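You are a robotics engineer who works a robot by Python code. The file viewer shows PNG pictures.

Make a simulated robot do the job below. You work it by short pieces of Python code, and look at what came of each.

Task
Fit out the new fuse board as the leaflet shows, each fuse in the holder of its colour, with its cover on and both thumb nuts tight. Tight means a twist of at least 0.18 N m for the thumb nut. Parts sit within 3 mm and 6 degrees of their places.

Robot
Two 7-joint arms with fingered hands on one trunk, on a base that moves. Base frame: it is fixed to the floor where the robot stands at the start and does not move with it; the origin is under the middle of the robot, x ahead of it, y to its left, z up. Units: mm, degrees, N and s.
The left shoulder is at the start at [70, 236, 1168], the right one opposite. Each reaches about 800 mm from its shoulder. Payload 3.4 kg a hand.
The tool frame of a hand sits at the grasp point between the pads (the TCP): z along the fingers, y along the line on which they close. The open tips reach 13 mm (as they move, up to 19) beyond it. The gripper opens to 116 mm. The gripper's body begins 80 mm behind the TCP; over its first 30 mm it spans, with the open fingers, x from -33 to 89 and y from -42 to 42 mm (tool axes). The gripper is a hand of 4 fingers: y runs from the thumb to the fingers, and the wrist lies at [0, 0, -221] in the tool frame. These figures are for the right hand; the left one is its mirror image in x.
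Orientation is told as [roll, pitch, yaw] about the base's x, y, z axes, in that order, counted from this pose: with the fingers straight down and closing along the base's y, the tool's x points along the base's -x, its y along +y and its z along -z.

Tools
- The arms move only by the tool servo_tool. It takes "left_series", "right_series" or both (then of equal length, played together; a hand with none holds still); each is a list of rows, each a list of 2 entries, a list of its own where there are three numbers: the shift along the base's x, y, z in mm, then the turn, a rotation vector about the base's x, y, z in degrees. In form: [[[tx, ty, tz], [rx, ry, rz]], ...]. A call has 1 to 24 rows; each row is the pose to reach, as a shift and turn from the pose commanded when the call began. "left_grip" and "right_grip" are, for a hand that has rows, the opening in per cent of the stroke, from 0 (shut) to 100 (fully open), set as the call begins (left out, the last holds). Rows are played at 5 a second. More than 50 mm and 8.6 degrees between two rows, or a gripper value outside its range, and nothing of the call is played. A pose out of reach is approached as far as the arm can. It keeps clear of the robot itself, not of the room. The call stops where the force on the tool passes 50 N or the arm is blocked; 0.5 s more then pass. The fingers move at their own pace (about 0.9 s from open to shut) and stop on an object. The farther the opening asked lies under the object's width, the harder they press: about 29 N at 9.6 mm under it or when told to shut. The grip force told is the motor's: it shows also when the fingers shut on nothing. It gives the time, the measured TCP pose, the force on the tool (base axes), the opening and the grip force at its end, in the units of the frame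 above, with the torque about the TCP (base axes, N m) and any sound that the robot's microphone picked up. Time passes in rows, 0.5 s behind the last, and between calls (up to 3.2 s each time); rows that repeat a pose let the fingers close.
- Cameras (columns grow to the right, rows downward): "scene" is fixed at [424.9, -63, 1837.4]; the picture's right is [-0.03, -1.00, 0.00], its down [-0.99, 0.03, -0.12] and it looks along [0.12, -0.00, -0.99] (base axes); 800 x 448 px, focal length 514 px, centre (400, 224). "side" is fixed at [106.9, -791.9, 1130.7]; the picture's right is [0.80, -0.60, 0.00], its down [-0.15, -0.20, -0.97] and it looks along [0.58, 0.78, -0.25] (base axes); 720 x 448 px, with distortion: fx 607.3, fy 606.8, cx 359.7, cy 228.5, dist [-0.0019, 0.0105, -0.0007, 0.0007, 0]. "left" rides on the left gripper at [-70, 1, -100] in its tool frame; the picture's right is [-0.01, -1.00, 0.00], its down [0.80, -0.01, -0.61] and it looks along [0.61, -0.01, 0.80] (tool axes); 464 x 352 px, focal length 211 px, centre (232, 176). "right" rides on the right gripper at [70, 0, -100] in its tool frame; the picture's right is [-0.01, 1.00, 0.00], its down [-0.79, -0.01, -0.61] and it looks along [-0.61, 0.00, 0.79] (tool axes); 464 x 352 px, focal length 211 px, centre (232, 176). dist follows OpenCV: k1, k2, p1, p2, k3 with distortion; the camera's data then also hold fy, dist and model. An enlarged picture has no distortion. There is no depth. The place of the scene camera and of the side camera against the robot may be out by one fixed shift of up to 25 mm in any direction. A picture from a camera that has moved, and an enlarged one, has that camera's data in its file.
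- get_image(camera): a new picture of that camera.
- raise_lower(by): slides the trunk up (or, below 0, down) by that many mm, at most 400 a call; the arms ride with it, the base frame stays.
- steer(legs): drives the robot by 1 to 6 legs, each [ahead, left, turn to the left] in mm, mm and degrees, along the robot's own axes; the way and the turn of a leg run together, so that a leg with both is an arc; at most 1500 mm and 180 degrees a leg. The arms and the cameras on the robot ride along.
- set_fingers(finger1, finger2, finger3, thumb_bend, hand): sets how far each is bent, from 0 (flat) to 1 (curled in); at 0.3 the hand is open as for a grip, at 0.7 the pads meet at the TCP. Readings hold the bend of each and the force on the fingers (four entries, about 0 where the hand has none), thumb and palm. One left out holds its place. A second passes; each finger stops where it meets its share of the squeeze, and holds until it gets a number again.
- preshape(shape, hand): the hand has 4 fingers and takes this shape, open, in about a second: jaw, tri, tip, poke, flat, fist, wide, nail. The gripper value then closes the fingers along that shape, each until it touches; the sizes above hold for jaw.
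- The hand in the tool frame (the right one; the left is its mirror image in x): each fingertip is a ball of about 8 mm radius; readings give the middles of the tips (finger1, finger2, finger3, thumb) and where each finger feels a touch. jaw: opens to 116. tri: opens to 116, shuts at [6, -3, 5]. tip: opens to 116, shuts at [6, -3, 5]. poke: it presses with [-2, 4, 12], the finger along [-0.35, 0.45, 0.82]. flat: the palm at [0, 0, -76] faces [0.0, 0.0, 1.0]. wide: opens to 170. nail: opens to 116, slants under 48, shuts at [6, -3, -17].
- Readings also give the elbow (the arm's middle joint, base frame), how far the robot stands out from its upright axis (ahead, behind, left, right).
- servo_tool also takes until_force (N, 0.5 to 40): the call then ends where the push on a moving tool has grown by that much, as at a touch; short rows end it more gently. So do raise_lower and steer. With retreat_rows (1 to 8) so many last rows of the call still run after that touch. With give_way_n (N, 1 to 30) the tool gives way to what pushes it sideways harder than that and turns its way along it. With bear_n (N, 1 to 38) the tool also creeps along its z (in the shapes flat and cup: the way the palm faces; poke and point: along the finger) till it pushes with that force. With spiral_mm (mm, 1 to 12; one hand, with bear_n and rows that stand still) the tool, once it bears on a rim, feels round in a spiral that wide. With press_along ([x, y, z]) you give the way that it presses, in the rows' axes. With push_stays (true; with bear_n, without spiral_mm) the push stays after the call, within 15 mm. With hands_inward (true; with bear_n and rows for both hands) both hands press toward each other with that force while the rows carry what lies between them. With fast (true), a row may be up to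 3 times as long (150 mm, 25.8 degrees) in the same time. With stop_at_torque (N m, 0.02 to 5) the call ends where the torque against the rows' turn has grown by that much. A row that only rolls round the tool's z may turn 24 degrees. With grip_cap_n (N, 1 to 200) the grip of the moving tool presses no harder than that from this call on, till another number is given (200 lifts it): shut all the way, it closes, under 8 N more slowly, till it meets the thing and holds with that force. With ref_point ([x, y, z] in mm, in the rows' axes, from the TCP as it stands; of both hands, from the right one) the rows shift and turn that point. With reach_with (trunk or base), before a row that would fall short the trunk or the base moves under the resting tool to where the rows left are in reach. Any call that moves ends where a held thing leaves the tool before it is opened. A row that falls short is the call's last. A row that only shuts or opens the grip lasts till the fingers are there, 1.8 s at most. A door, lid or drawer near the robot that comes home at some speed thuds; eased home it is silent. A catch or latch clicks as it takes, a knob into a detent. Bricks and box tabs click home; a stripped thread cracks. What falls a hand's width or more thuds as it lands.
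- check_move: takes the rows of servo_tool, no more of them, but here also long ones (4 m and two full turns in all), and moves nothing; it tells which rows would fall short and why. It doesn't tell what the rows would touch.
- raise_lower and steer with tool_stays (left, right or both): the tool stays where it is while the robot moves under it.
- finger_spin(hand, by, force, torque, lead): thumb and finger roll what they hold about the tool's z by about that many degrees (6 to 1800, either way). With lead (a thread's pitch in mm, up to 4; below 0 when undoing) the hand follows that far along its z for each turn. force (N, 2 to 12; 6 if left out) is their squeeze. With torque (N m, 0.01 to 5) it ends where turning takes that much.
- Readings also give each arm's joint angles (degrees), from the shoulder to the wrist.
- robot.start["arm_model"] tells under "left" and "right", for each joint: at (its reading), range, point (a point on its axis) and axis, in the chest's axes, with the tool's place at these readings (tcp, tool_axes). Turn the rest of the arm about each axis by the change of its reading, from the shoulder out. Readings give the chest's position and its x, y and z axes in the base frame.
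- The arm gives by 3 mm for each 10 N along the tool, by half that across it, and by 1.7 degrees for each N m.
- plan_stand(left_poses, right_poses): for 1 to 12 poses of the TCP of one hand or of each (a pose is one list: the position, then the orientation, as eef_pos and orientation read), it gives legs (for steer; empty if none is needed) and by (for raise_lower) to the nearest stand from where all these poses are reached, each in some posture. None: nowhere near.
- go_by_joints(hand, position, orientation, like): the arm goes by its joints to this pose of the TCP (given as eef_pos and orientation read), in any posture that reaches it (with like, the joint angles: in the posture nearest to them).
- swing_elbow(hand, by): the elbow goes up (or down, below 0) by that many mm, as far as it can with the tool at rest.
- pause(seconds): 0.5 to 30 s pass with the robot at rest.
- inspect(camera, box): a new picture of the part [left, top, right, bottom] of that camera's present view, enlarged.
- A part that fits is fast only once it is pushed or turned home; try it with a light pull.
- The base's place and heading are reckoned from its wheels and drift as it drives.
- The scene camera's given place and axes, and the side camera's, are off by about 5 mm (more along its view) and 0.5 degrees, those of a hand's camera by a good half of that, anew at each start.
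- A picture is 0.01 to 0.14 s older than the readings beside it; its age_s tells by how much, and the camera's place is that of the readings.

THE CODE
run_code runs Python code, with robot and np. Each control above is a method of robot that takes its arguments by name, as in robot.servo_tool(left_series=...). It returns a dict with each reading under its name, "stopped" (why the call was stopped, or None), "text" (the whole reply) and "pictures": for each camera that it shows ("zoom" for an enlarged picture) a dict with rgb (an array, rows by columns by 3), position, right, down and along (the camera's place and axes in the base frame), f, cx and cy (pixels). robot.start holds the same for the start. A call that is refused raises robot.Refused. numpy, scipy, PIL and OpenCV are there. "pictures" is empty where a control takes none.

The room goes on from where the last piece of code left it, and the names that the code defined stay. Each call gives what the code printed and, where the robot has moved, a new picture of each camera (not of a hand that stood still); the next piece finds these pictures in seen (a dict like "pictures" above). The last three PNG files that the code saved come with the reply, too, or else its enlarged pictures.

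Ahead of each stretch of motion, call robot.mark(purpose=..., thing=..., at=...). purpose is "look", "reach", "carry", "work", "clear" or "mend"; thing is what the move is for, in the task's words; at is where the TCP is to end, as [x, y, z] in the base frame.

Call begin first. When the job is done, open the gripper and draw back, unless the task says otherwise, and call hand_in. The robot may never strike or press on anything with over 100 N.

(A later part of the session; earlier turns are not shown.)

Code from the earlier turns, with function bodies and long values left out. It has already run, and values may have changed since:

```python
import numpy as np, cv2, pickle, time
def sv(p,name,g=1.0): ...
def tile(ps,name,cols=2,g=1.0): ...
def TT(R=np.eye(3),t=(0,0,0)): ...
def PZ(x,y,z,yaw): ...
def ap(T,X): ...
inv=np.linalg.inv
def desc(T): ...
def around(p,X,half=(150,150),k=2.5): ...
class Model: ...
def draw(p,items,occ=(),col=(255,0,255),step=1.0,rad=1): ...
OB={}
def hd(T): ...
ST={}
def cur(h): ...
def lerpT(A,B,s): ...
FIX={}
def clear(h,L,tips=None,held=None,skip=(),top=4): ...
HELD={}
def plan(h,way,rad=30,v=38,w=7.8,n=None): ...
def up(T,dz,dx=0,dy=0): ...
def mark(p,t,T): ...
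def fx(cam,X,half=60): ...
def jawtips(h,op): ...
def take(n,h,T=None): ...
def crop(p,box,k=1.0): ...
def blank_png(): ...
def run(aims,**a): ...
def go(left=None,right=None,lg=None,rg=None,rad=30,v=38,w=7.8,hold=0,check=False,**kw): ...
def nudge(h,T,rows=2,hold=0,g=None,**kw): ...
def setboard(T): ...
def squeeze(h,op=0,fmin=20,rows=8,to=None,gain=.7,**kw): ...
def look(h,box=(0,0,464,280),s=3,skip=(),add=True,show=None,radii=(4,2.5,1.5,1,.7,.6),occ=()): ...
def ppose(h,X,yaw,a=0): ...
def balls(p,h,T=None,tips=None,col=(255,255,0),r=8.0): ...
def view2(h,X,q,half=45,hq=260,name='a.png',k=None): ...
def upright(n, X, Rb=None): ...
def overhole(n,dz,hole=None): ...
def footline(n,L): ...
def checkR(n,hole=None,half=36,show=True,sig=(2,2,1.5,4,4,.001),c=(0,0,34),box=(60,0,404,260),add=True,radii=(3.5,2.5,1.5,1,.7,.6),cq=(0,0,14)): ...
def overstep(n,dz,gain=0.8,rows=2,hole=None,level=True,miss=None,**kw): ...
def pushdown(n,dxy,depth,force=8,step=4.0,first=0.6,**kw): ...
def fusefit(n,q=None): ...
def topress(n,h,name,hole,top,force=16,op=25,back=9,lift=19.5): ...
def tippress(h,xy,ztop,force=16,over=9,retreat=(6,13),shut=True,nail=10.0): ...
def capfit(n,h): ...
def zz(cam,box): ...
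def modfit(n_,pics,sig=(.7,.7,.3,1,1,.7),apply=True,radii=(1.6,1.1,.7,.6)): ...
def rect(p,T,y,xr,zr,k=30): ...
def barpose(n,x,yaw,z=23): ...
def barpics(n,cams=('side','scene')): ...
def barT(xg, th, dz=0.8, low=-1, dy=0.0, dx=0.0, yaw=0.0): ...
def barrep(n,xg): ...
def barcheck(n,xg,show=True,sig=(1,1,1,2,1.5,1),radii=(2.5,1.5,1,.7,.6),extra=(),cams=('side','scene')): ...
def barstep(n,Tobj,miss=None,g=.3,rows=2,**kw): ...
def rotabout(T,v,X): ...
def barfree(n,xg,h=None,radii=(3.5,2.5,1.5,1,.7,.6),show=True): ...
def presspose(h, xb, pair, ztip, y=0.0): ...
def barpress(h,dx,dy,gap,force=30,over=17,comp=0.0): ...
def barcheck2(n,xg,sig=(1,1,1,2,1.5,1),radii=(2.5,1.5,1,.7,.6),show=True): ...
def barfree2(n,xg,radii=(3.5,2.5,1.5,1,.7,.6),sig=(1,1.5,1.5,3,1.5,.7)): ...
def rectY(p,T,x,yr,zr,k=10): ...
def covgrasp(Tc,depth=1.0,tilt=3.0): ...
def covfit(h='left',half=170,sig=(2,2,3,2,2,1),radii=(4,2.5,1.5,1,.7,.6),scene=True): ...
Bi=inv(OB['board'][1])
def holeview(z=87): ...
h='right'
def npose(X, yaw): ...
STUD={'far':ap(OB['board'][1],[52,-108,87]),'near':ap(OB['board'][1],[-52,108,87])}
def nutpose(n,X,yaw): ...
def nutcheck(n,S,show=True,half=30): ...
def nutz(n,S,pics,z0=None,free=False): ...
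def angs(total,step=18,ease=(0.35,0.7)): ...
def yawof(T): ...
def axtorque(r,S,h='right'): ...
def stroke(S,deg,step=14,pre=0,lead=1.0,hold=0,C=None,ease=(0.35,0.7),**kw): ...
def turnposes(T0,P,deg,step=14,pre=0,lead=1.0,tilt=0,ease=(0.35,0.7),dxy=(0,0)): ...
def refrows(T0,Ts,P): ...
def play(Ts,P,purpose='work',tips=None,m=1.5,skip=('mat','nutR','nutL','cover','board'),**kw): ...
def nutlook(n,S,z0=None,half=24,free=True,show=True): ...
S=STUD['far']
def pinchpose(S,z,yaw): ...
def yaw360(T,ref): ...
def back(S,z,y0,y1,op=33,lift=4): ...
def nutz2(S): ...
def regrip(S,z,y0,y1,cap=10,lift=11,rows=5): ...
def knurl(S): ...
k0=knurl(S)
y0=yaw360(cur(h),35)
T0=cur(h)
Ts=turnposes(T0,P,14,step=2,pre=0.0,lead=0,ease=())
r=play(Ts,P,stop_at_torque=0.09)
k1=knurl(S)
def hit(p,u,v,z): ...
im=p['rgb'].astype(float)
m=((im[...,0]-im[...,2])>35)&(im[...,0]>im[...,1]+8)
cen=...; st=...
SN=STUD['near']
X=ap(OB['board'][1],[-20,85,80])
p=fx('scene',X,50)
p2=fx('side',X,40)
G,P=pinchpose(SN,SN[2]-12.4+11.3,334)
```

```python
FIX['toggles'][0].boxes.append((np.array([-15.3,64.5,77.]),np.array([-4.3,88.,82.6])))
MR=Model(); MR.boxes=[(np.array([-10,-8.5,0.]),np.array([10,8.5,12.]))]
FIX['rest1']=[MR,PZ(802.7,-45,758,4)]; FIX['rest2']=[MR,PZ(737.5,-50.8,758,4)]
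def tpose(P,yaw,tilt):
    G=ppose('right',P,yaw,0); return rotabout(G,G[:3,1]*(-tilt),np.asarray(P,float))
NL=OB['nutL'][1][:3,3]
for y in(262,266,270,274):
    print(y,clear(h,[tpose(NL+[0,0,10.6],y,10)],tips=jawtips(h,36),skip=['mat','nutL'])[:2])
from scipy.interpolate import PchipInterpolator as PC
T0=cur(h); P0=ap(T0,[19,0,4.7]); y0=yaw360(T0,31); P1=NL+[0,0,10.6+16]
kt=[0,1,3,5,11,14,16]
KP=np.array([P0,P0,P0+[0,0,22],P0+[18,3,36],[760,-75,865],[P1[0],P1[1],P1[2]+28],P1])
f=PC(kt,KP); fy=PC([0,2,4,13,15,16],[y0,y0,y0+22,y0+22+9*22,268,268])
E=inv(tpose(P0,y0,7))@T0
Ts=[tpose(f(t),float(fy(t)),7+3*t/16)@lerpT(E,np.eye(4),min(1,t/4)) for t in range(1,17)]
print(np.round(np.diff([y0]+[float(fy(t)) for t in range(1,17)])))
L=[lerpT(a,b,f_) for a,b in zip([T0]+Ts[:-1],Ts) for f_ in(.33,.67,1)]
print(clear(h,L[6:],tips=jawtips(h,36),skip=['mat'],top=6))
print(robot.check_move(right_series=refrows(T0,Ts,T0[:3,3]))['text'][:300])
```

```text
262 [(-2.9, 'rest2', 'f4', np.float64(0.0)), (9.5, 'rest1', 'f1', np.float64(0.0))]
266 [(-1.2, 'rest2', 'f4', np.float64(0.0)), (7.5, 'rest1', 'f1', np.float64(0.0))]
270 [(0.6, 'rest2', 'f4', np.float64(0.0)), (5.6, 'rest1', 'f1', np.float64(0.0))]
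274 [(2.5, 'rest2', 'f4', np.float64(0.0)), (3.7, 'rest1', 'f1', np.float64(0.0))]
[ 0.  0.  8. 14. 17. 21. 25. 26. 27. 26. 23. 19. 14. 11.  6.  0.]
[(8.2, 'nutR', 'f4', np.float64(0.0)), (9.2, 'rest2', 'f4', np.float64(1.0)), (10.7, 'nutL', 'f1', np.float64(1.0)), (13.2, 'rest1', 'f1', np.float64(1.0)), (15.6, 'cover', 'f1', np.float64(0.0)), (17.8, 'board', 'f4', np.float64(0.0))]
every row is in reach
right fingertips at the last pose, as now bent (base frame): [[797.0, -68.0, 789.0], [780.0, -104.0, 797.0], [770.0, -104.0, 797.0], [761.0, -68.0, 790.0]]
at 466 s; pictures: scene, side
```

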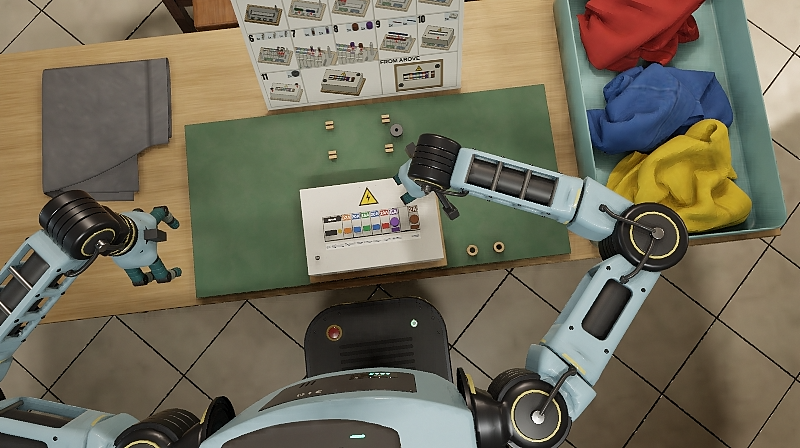

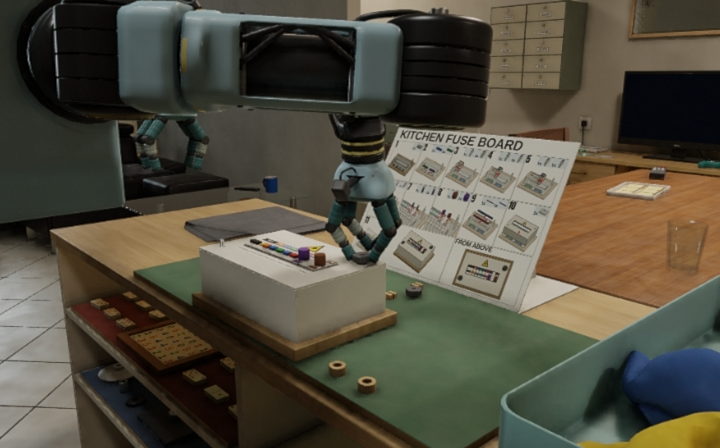

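```python
w=np.array([0,0,.3,.6,.85,1,1,1,1,1,1,1,.8,.6,.35,.1,0]); Y=y0+np.cumsum(w)/w.sum()*(275-y0); print(np.diff(Y).max())
f=PC([0,1,3,5,11.5,15,17],KP)
Ts=[tpose(f(t),Y[t-1],7+3*t/17)@lerpT(E,np.eye(4),min(1,t/4)) for t in range(1,18)]
L=[lerpT(a,b,f_) for a,b in zip([T0]+Ts[:-1],Ts) for f_ in(.33,.67,1)]
c=clear(h,L[6:],tips=jawtips(h,34),skip=['mat'],top=4); print(c); assert c[0][0]>5
rows=refrows(T0,Ts,T0[:3,3]); assert robot.check_move(right_series=rows)['text'].startswith('every')
mark('reach','thumb nut',tpose(NL+[0,0,10.6],275,10))
r=run({h:Ts[-1]},right_series=rows,right_grip=34/1.16,fast=True)
Tb4=cur(h).copy()
q=look(h,box=(0,0,464,280),s=4,add=False); print(hd(cur(h)),hd(Tb4))
X=ap(OB['nutL'][1],[0,0,14]); print(ap(inv(OB['nutL'][1])@cur(h),[19,0,4.7])); view2(h,X,q,half=45,hq=330)
```

```text
22.984330386823075
[(7.4, 'nutR', 'f4', np.float64(0.0)), (10.1, 'nutL', 'f1', np.float64(1.0)), (11.0, 'rest2', 'f4', np.float64(1.0)), (11.1, 'rest1', 'f1', np.float64(1.0))]
right t 470.5 W [777.93 -85.58 792.65   0.   -10.   -85.  ] rd [778.27 -86.96 794.62] F [0.7, -0.4, -0.7] M [0.0, 0.02, 0.0] open 35.1 ff [0.0, 0.0, 0.1, 0.0, 0.1, 0.0] q [81.0, 16.0, -98.0, 57.0, -99.0, 83.0, -136.0]
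look right fit-pred [-0.23 -1.29  0.19] [ 0.    0.01 -0.12] sd [0.53 0.53 0.45] (143, 160)
[779.47 -87.61 792.74   0.2   -9.95 -85.25] [777.93 -85.58 792.65   0.   -10.   -85.  ]
[ 1.63 -2.01 26.71]
at 470 s; pictures: scene, right, side, a.png
```

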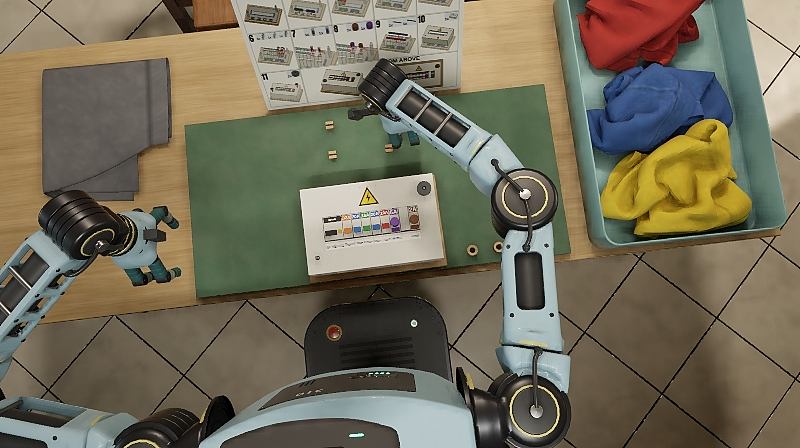

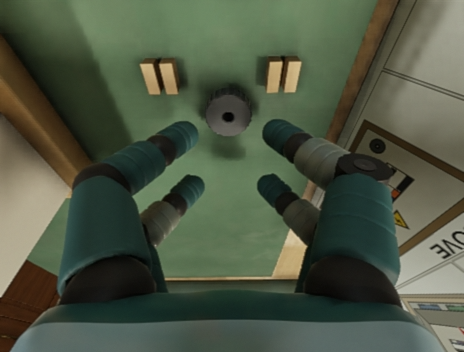

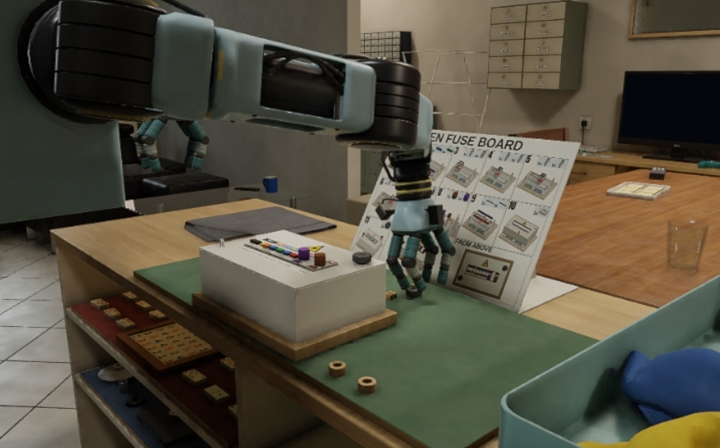

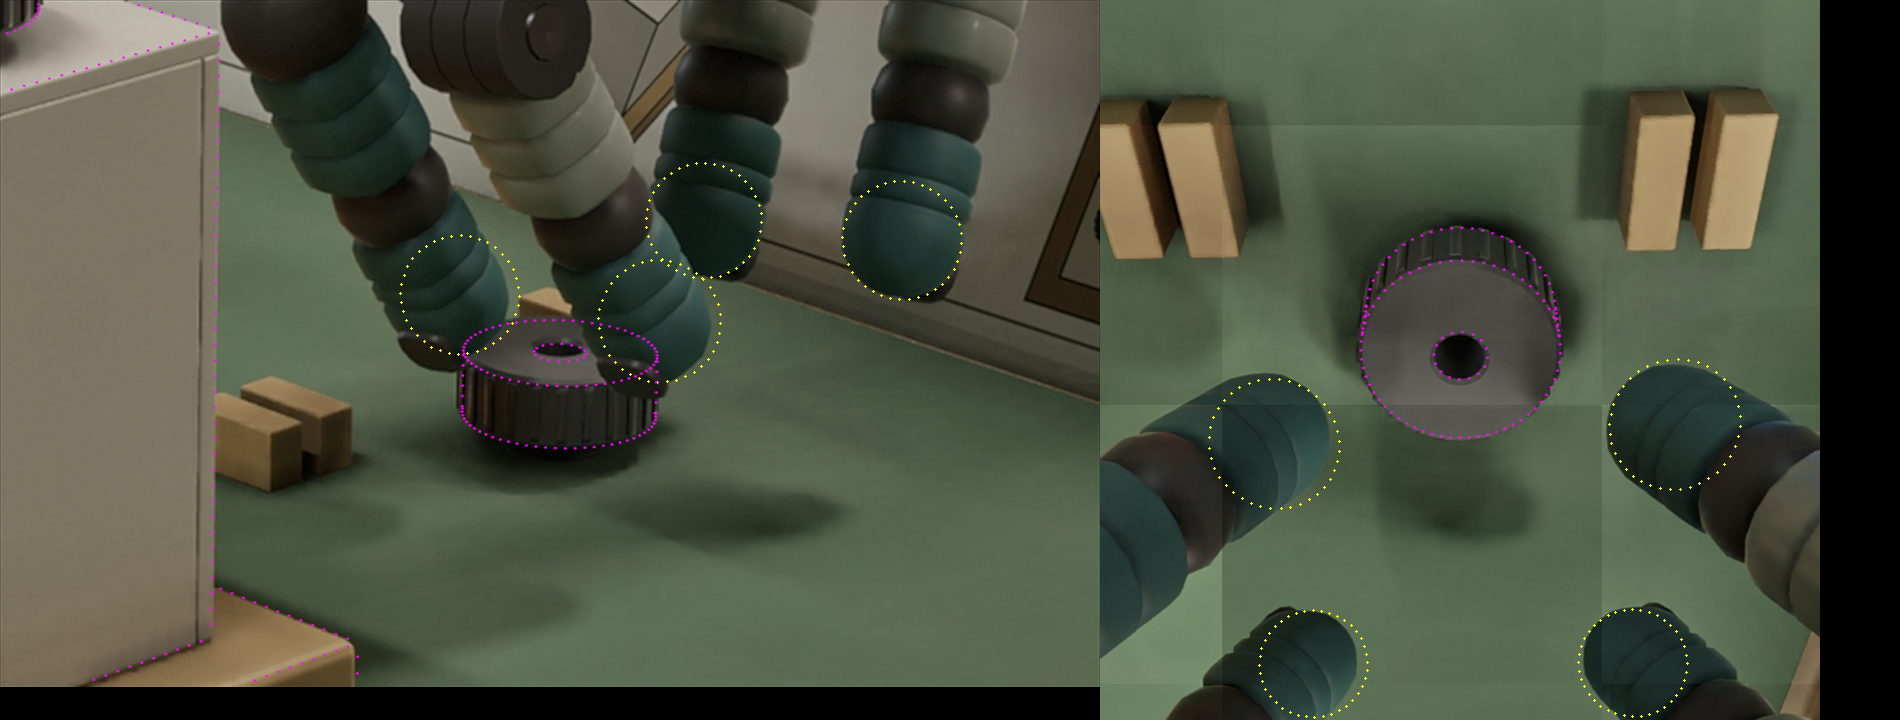

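```python
G=tpose(NL+[0,0,11.0],275,10)
G2=G.copy(); G2[:2,3]=cur(h)[:2,3]+0.8*(G[:2,3]-cur(h)[:2,3])
mark('reach','thumb nut',G)
r=go(right=[up(G2,8),G2],rad=4,v=6)
q=look(h,box=(0,0,464,280),s=4,add=False)
print(ap(inv(OB['nutL'][1])@cur(h),[19,0,4.7]),ST['right_tips']); view2(h,X,q,half=45,hq=330)
```

```text
right t 471.8 W [778.24 -85.99 777.05   0.   -10.   -85.  ] rd [776.47 -85.06 778.21] F [0.8, 0.1, 0.2] M [-0.01, -0.01, 0.01] open 35.1 ff [0.0, 0.0, 0.1, 0.0, 0.1, 0.1] q [79.0, 15.0, -99.0, 56.0, -100.0, 81.0, -136.0]
look right fit-pred [ 0.05 -0.7  -0.21] [ 0.04 -0.08 -0.19] sd [0.5  0.49 0.47] (133, 144)
[ 0.73  0.3  11.3 ] [[ 19.4  25.2   4.7]
 [-19.   23.4   4. ]
 [-18.6 -24.4   4.2]
 [ 17.9 -24.9   3.7]]
at 472 s; pictures: scene, right, side, a.png
```

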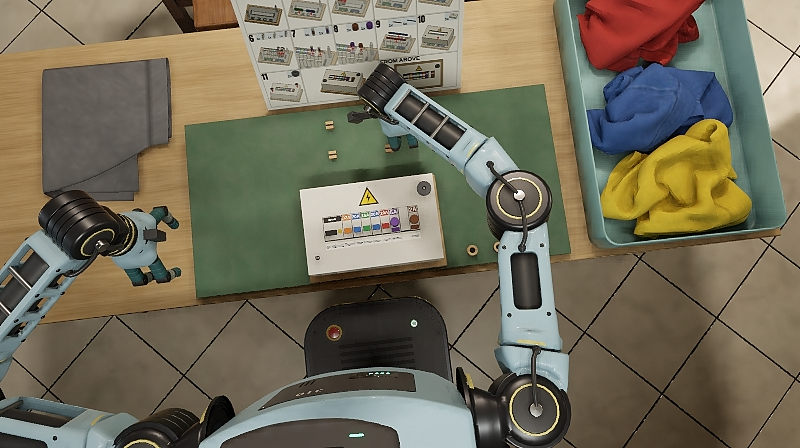

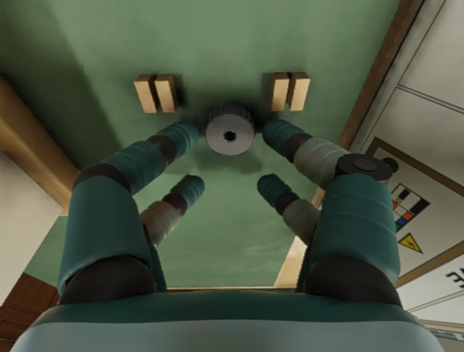

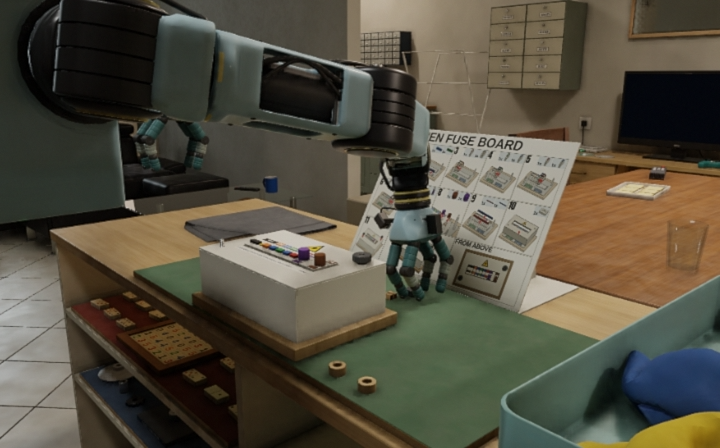

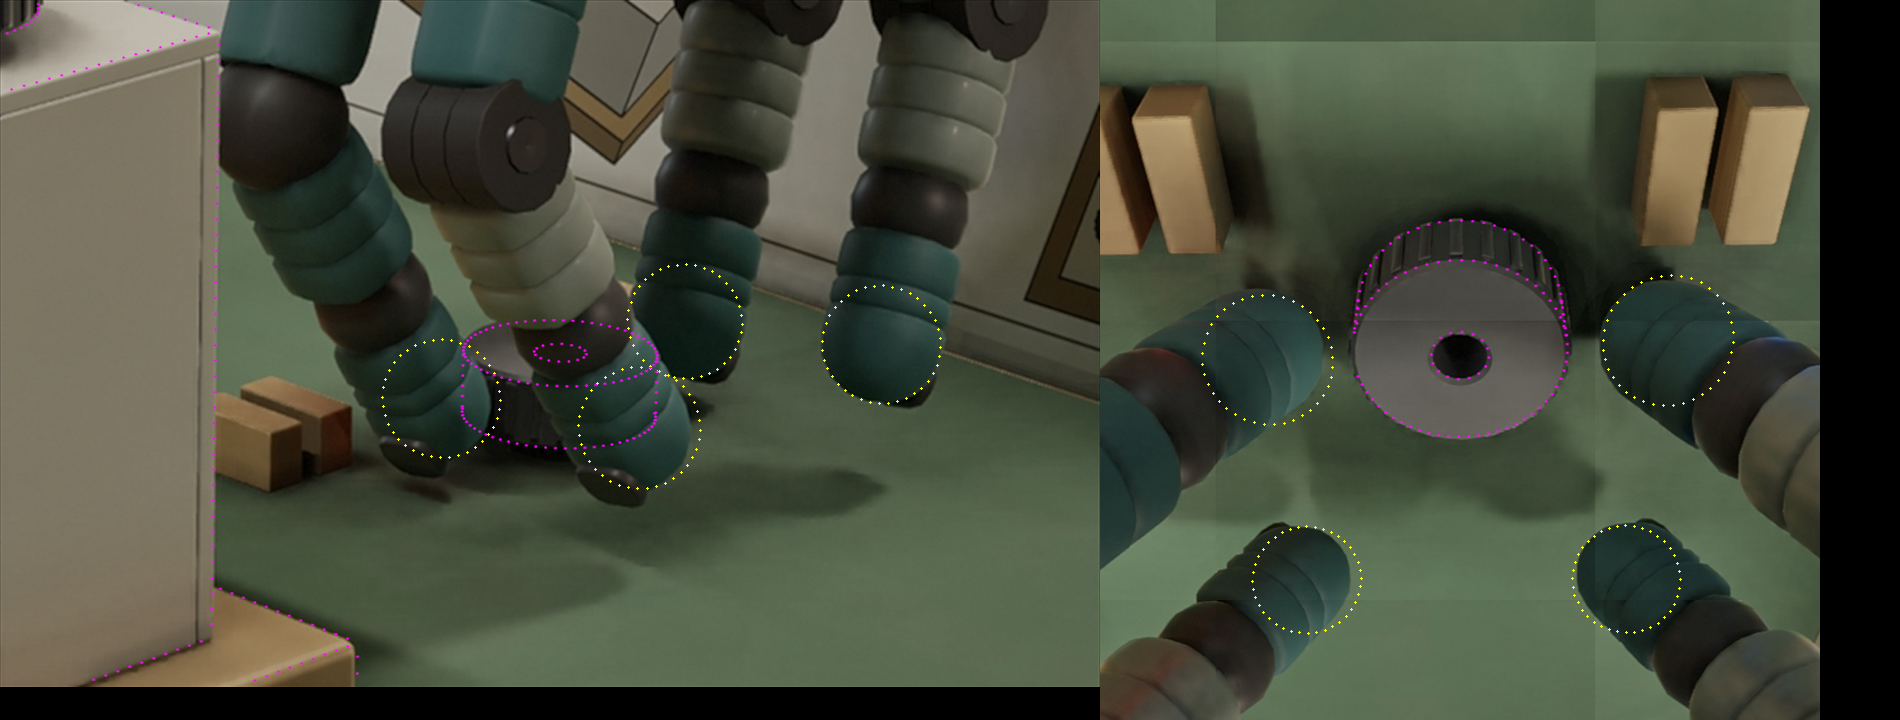

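```python
T=up(cur(h),-0.5)
r=squeeze(h,0,fmin=5,rows=7,to=T,gain=1,grip_cap_n=12)
take('nutL','right'); 
HELD['nutL'][:3,3]=(inv(cur(h))@TT(t=ap(cur(h),[19,-0.5,4.7])-[0,0,10.3]))[:3,3]
SN=STUD['near']+[0.25,-0.2,0]; TILT=10
for y in(335,345,355,365):
    G=tpose(SN+[0,0,10.3+9],y,10)
    way=[up(cur(h),125,-20,5),up(G,24),G]
    print(y,go(right=way,rad=25,v=32,check=True)[:200])
blank_png()
```

```text
right t 473.9 W [778.56 -85.3  776.81   0.18  -9.9  -85.27] rd [776.77 -85.16 777.11] F [0.08, 0.04, 0.29] M [-0.04, -0.05, -0.01] open 18.3 ff [10.7, 0.0, 0.0, 0.0, 10.8, 0.1] q [79.0, 15.0, -99.0, 55.0, -100.0, 81.0, -136.0]
[[19.5, 17.0, 3.9], [-19.1, 5.0, 2.4], [-19.5, -5.5, 2.2], [18.6, -20.4, 3.7]] [[20.4, 12.0, 4.5], None, None, [17.2, -15.4, 3.9]]
335 every row is in reach
345 every row is in reach
355 every row is in reach
365 every row is in reach
at 474 s; pictures: scene, right, side, z.png
```

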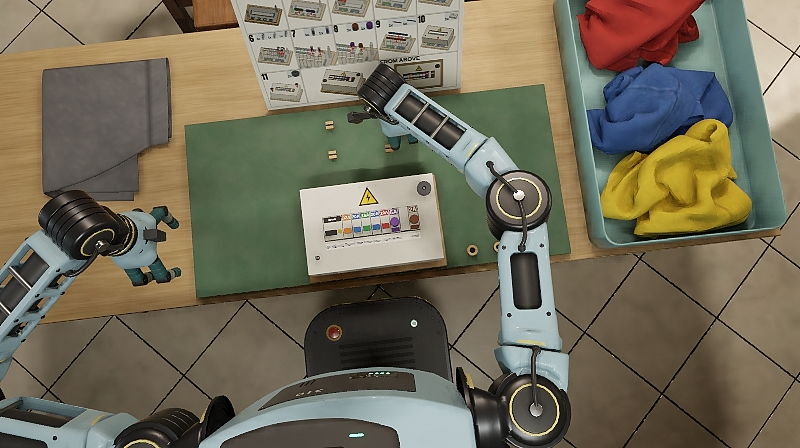

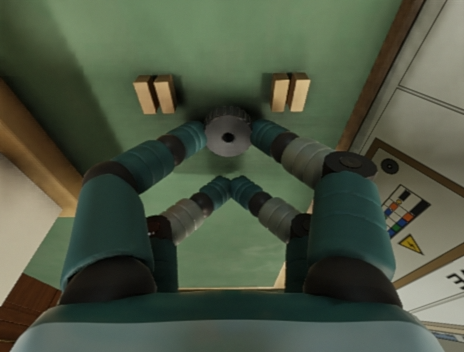

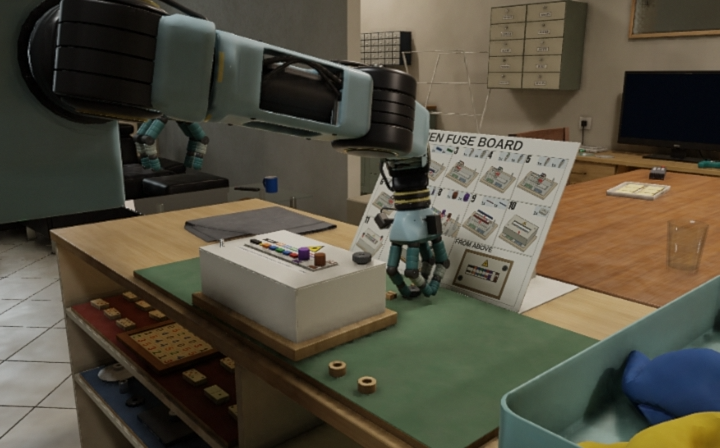

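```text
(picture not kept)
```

```python
G=tpose(SN+[0,0,10.3+9],350,10)
way=[up(cur(h),122,-15,5),up(G,22),G]
c=clear(h,plan(h,way,25)[1][3:],held='nutL',skip=['mat','rest1','rest2']); print(c); assert c[0][0]>5
mark('carry','thumb nut',G)
r=go(right=way,rad=25,v=30)
print(r['right_fingertips'],r.get('right_touch'))
e=nutcheck('nutL',SN,half=34)
```

```text
[(16.6, 'board', 'held', np.float64(1.0)), (24.5, 'cover', 'f1', np.float64(1.0)), (25.2, 'toggles', 'f3', np.float64(1.0)), (30.1, 'main', 'f3', np.float64(1.0))]
right t 477.6 W [522.85  85.43 895.57  -0.   -10.   -10.  ] rd [520.93  85.83 897.64] F [0.3, 0.0, -0.3] M [0.0, 0.01, -0.02] open 17.9 ff [10.6, 0.1, 0.0, 0.1, 10.6, 0.0] q [93.0, 6.0, -95.0, 111.0, -97.0, 90.0, -150.0]
[[19.5, 17.0, 3.9], [-19.1, 5.0, 2.4], [-19.5, -5.5, 2.2], [18.3, -18.7, 3.4]] [[19.3, 12.7, 4.0], None, None, [17.3, -14.1, 3.8]]
look right fit-pred [0.83 1.53 0.07] [-0.08  0.5   0.11] sd [0.18 0.19 0.13] (515, 630)
nut-stud [-0.9  -0.43 11.45] lean [-0.6  -2.22] held [  20.55   -1.08   14.06 -170.37    1.98   95.17]
at 478 s; pictures: scene, right, side, a.png
```

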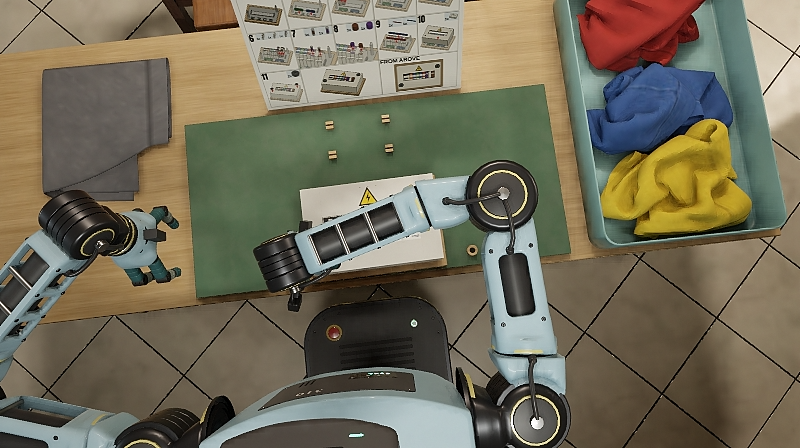

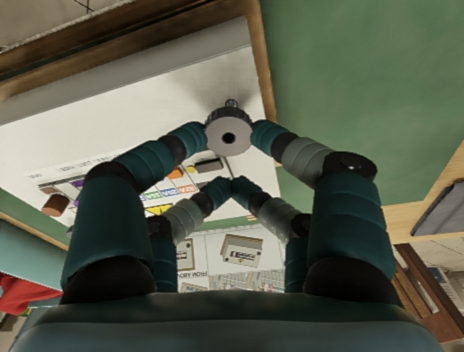

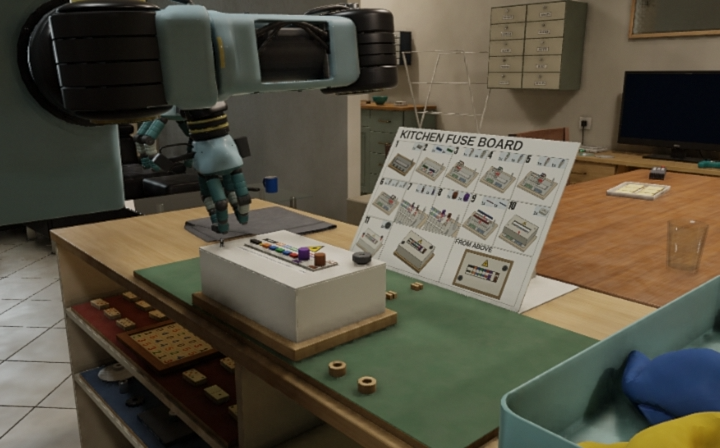

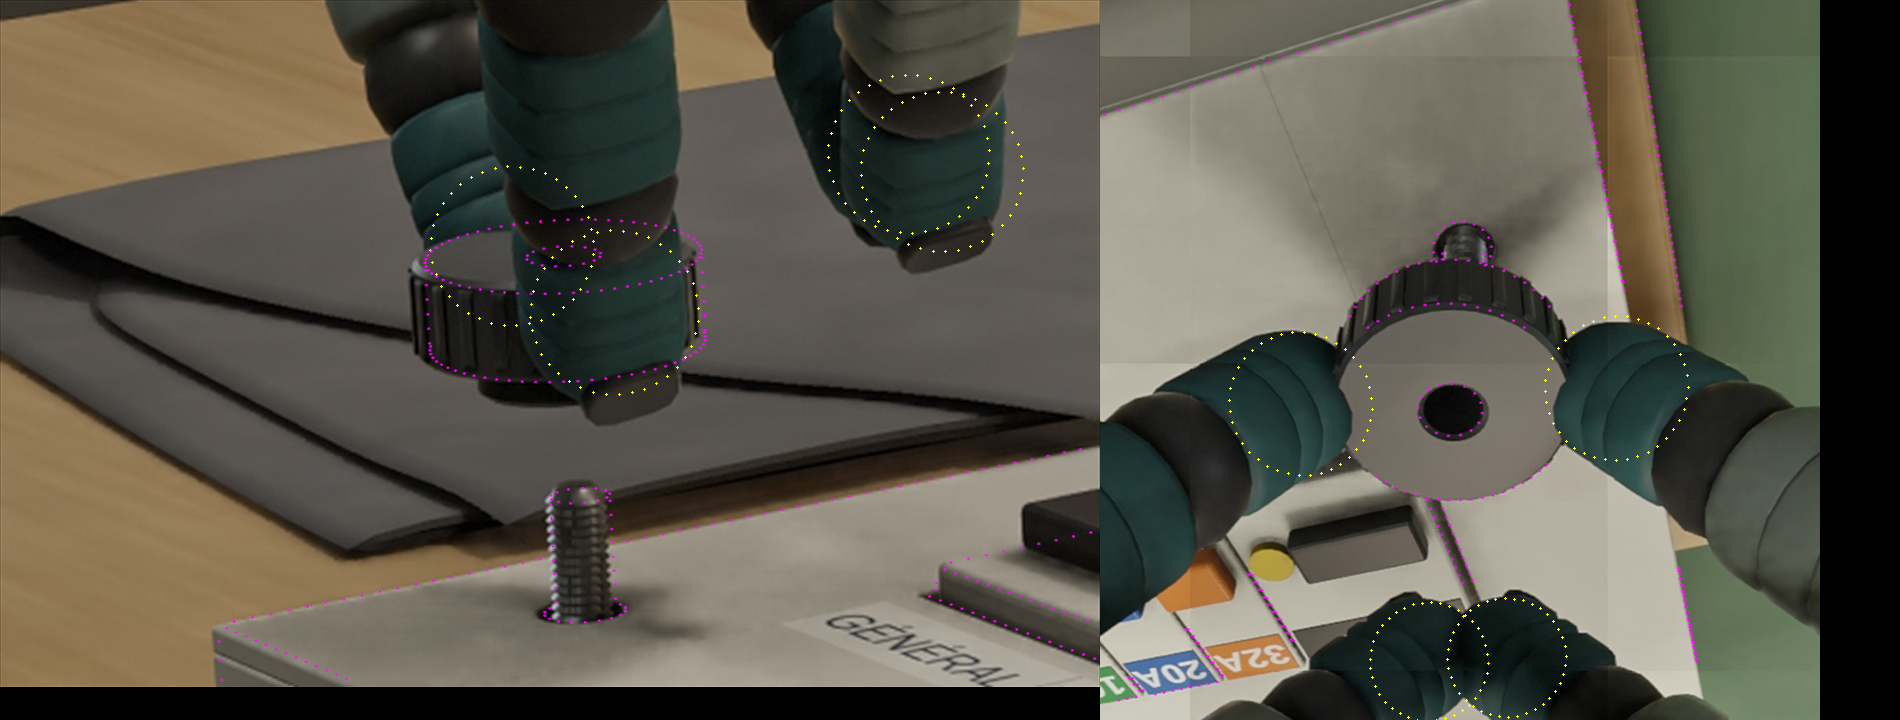

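```python
SN=STUD['near']+[-0.2,0.1,0]
G=TT(t=[1.5,0.4,-7.0])@cur(h)
mark('carry','thumb nut',G)
r=nudge(h,G,rows=4)
e=nutcheck('nutL',SN,half=26)
```

```text
right t 478.8 W [523.68  86.69 890.09  -0.52  -9.63  -9.67] rd [523.23  86.53 889.64] F [-0.3, 0.0, 0.4] M [0.01, -0.01, -0.02] open 17.9 ff [10.6, 0.0, 0.0, 0.0, 10.6, 0.0] q [93.0, 6.0, -96.0, 111.0, -98.0, 89.0, -150.0]
look right fit-pred [1.35 0.33 0.5 ] [-0.    0.4   0.04] sd [0.2  0.19 0.13] (476, 612)
nut-stud [0.29 0.46 5.16] lean [ 0.45 -2.94] held [  21.14   -0.96   13.12 -169.18    2.36   95.28]
at 479 s; pictures: scene, right, side, a.png
```

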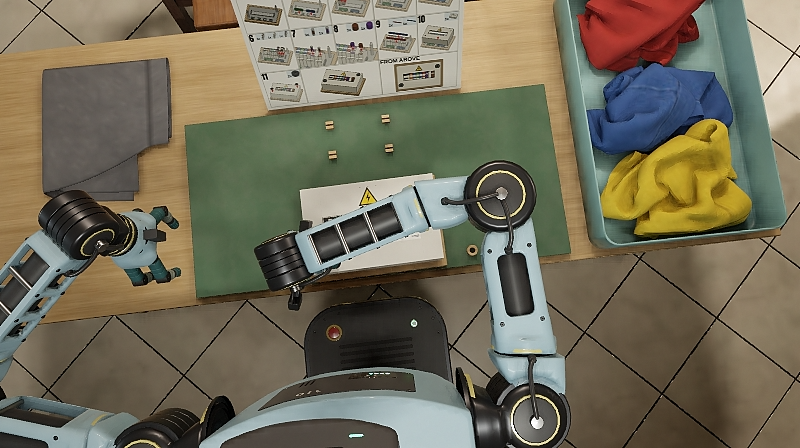

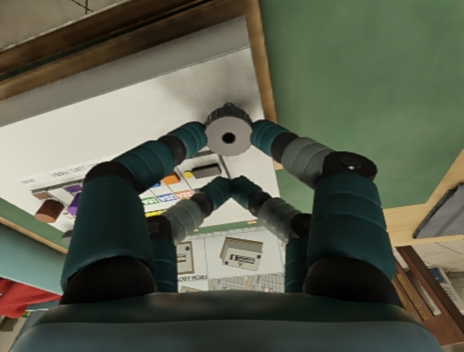

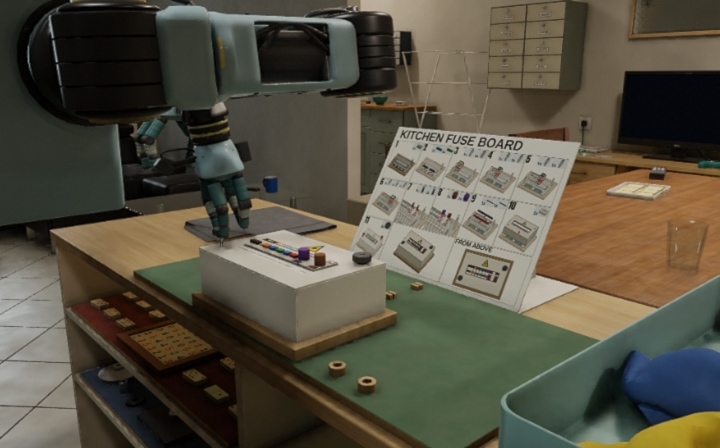

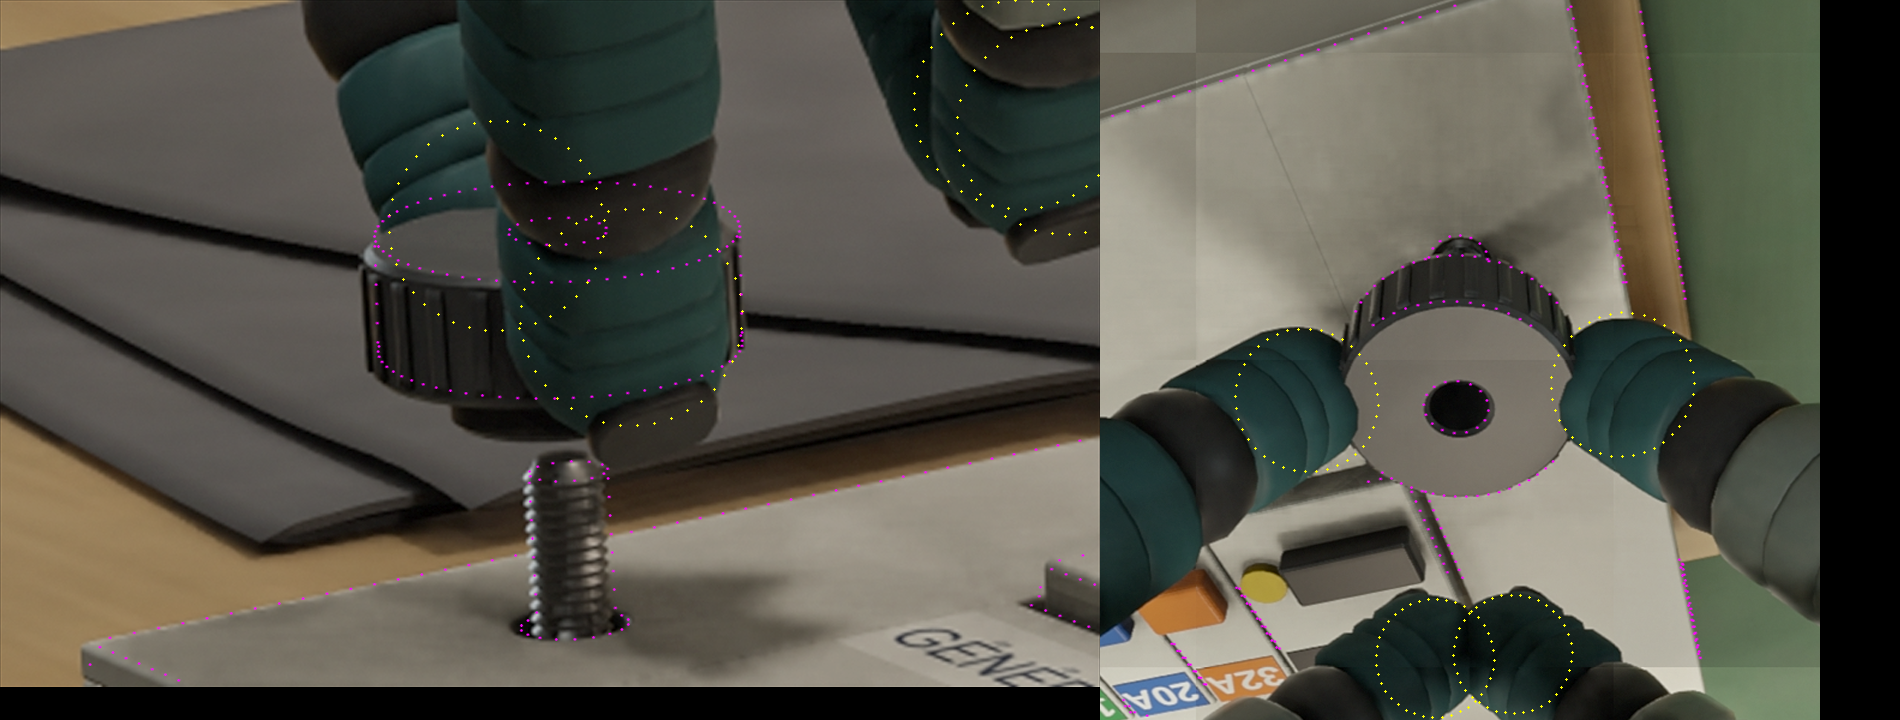

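```python
G=up(cur(h),-14.5,0,-0.3)
mark('carry','thumb nut',G)
r=nudge(h,G,rows=10,until_force=2.5)
NUT='nutL'; S=SN
T=nutlook('nutL',S,z0=-8.2)
```

```text
right t 481.5 W [523.87  86.79 877.46  -0.36  -9.88  -9.89] rd [522.33  88.23 877.94] F [0.2, -0.5, 0.8] M [0.03, 0.02, 0.01] open 17.5 ff [11.3, 0.0, 0.0, 0.0, 10.9, 0.1] q [92.0, 6.0, -98.0, 111.0, -100.0, 88.0, -150.0]
   >> stopped in row 10 (right hand): the force on the tool changed by as much as was asked; the commanded pose now lies on the row's line, as far along as the tool got
look right fit-pred [-0.22  0.24  0.45] [0.04 0.33 0.07] sd [0.2  0.19 0.13] (460, 600)
nut [ 0.7   0.25 -7.38] lean [-1.08 -1.74] [0.11 0.1  0.18] [(192, 201, 0.11), (41, 74, 0.22)]
pinch level in hand [19.3  -1.37  3.81] hand [523.65  87.03 877.91  -0.38  -9.54  -9.82]
at 481 s; pictures: scene, right, side, a.png
```

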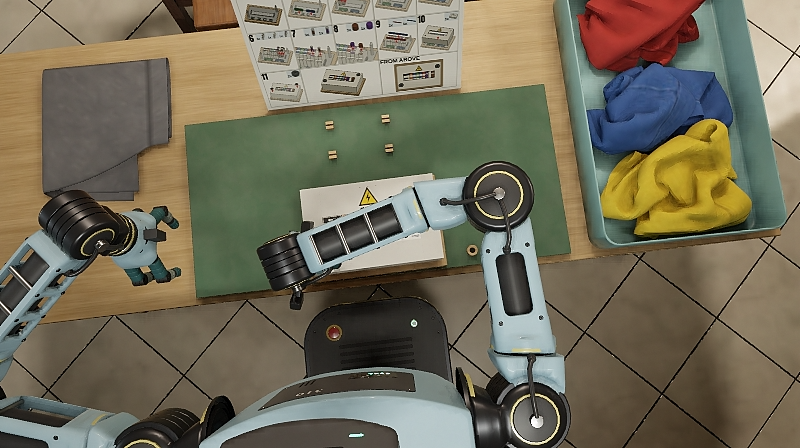

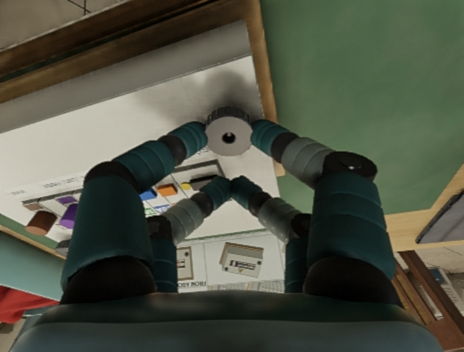

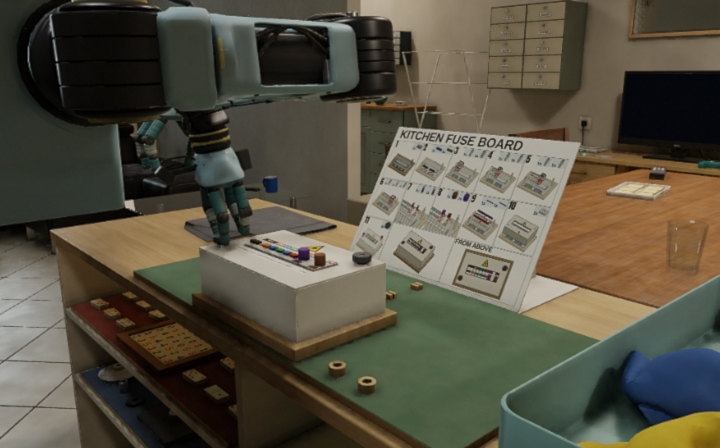

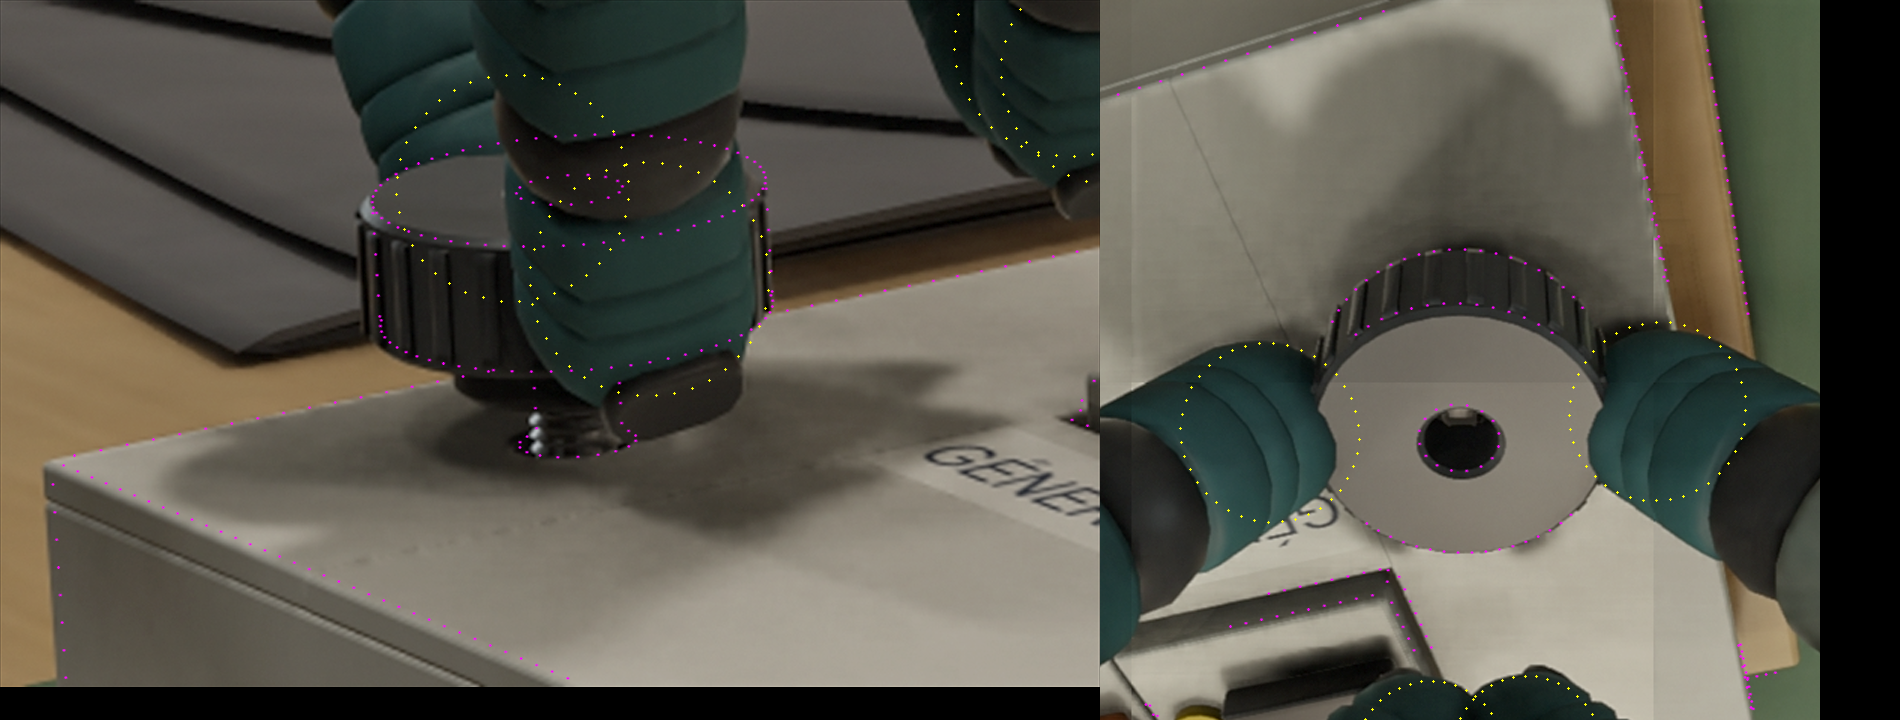

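```python
T0=cur(h); P=ap(T0,[19.3,-1.1,4.3])
Ts=turnposes(T0,P,310,step=16,pre=1.0)
assert robot.check_move(right_series=refrows(T0,Ts,T0[:3,3]))['text'].startswith('every')
r=play(Ts,P)
T=nutlook('nutL',S,z0=-8.8)
```

```text
clear [(6.2, 'toggles', 'f2', np.float64(0.09)), (10.8, 'main', 'f2', np.float64(0.12))]
right t 486.4 W [518.68 101.72 876.05  -0.38  -9.54  40.18] rd [516.73 101.42 875.34] F [2.6, 2.7, 2.9] M [-0.02, 0.03, 0.02] open 17.2 ff [12.1, 0.0, 0.0, 0.1, 11.0, 0.0] q [82.0, 11.0, -91.0, 114.0, -108.0, 88.0, 158.0]
rows 22 axis torque 0.023 [[19.2, 11.2, 3.8], None, None, [17.0, -14.0, 3.5]]
look right fit-pred [0.64 0.73 0.09] [0.01 0.21 0.07] sd [0.39 0.32 0.23] (263, 273)
nut [ 0.82  0.52 -8.88] lean [-0.41 -1.1 ] [0.09 0.1  0.08] [(188, 198, 0.07), (141, 173, 0.15)]
pinch level in hand [18.69 -1.87  3.31] hand [517.97 102.12 875.87  -0.03  -9.74  40.18]
at 486 s; pictures: scene, right, side, a.png
```

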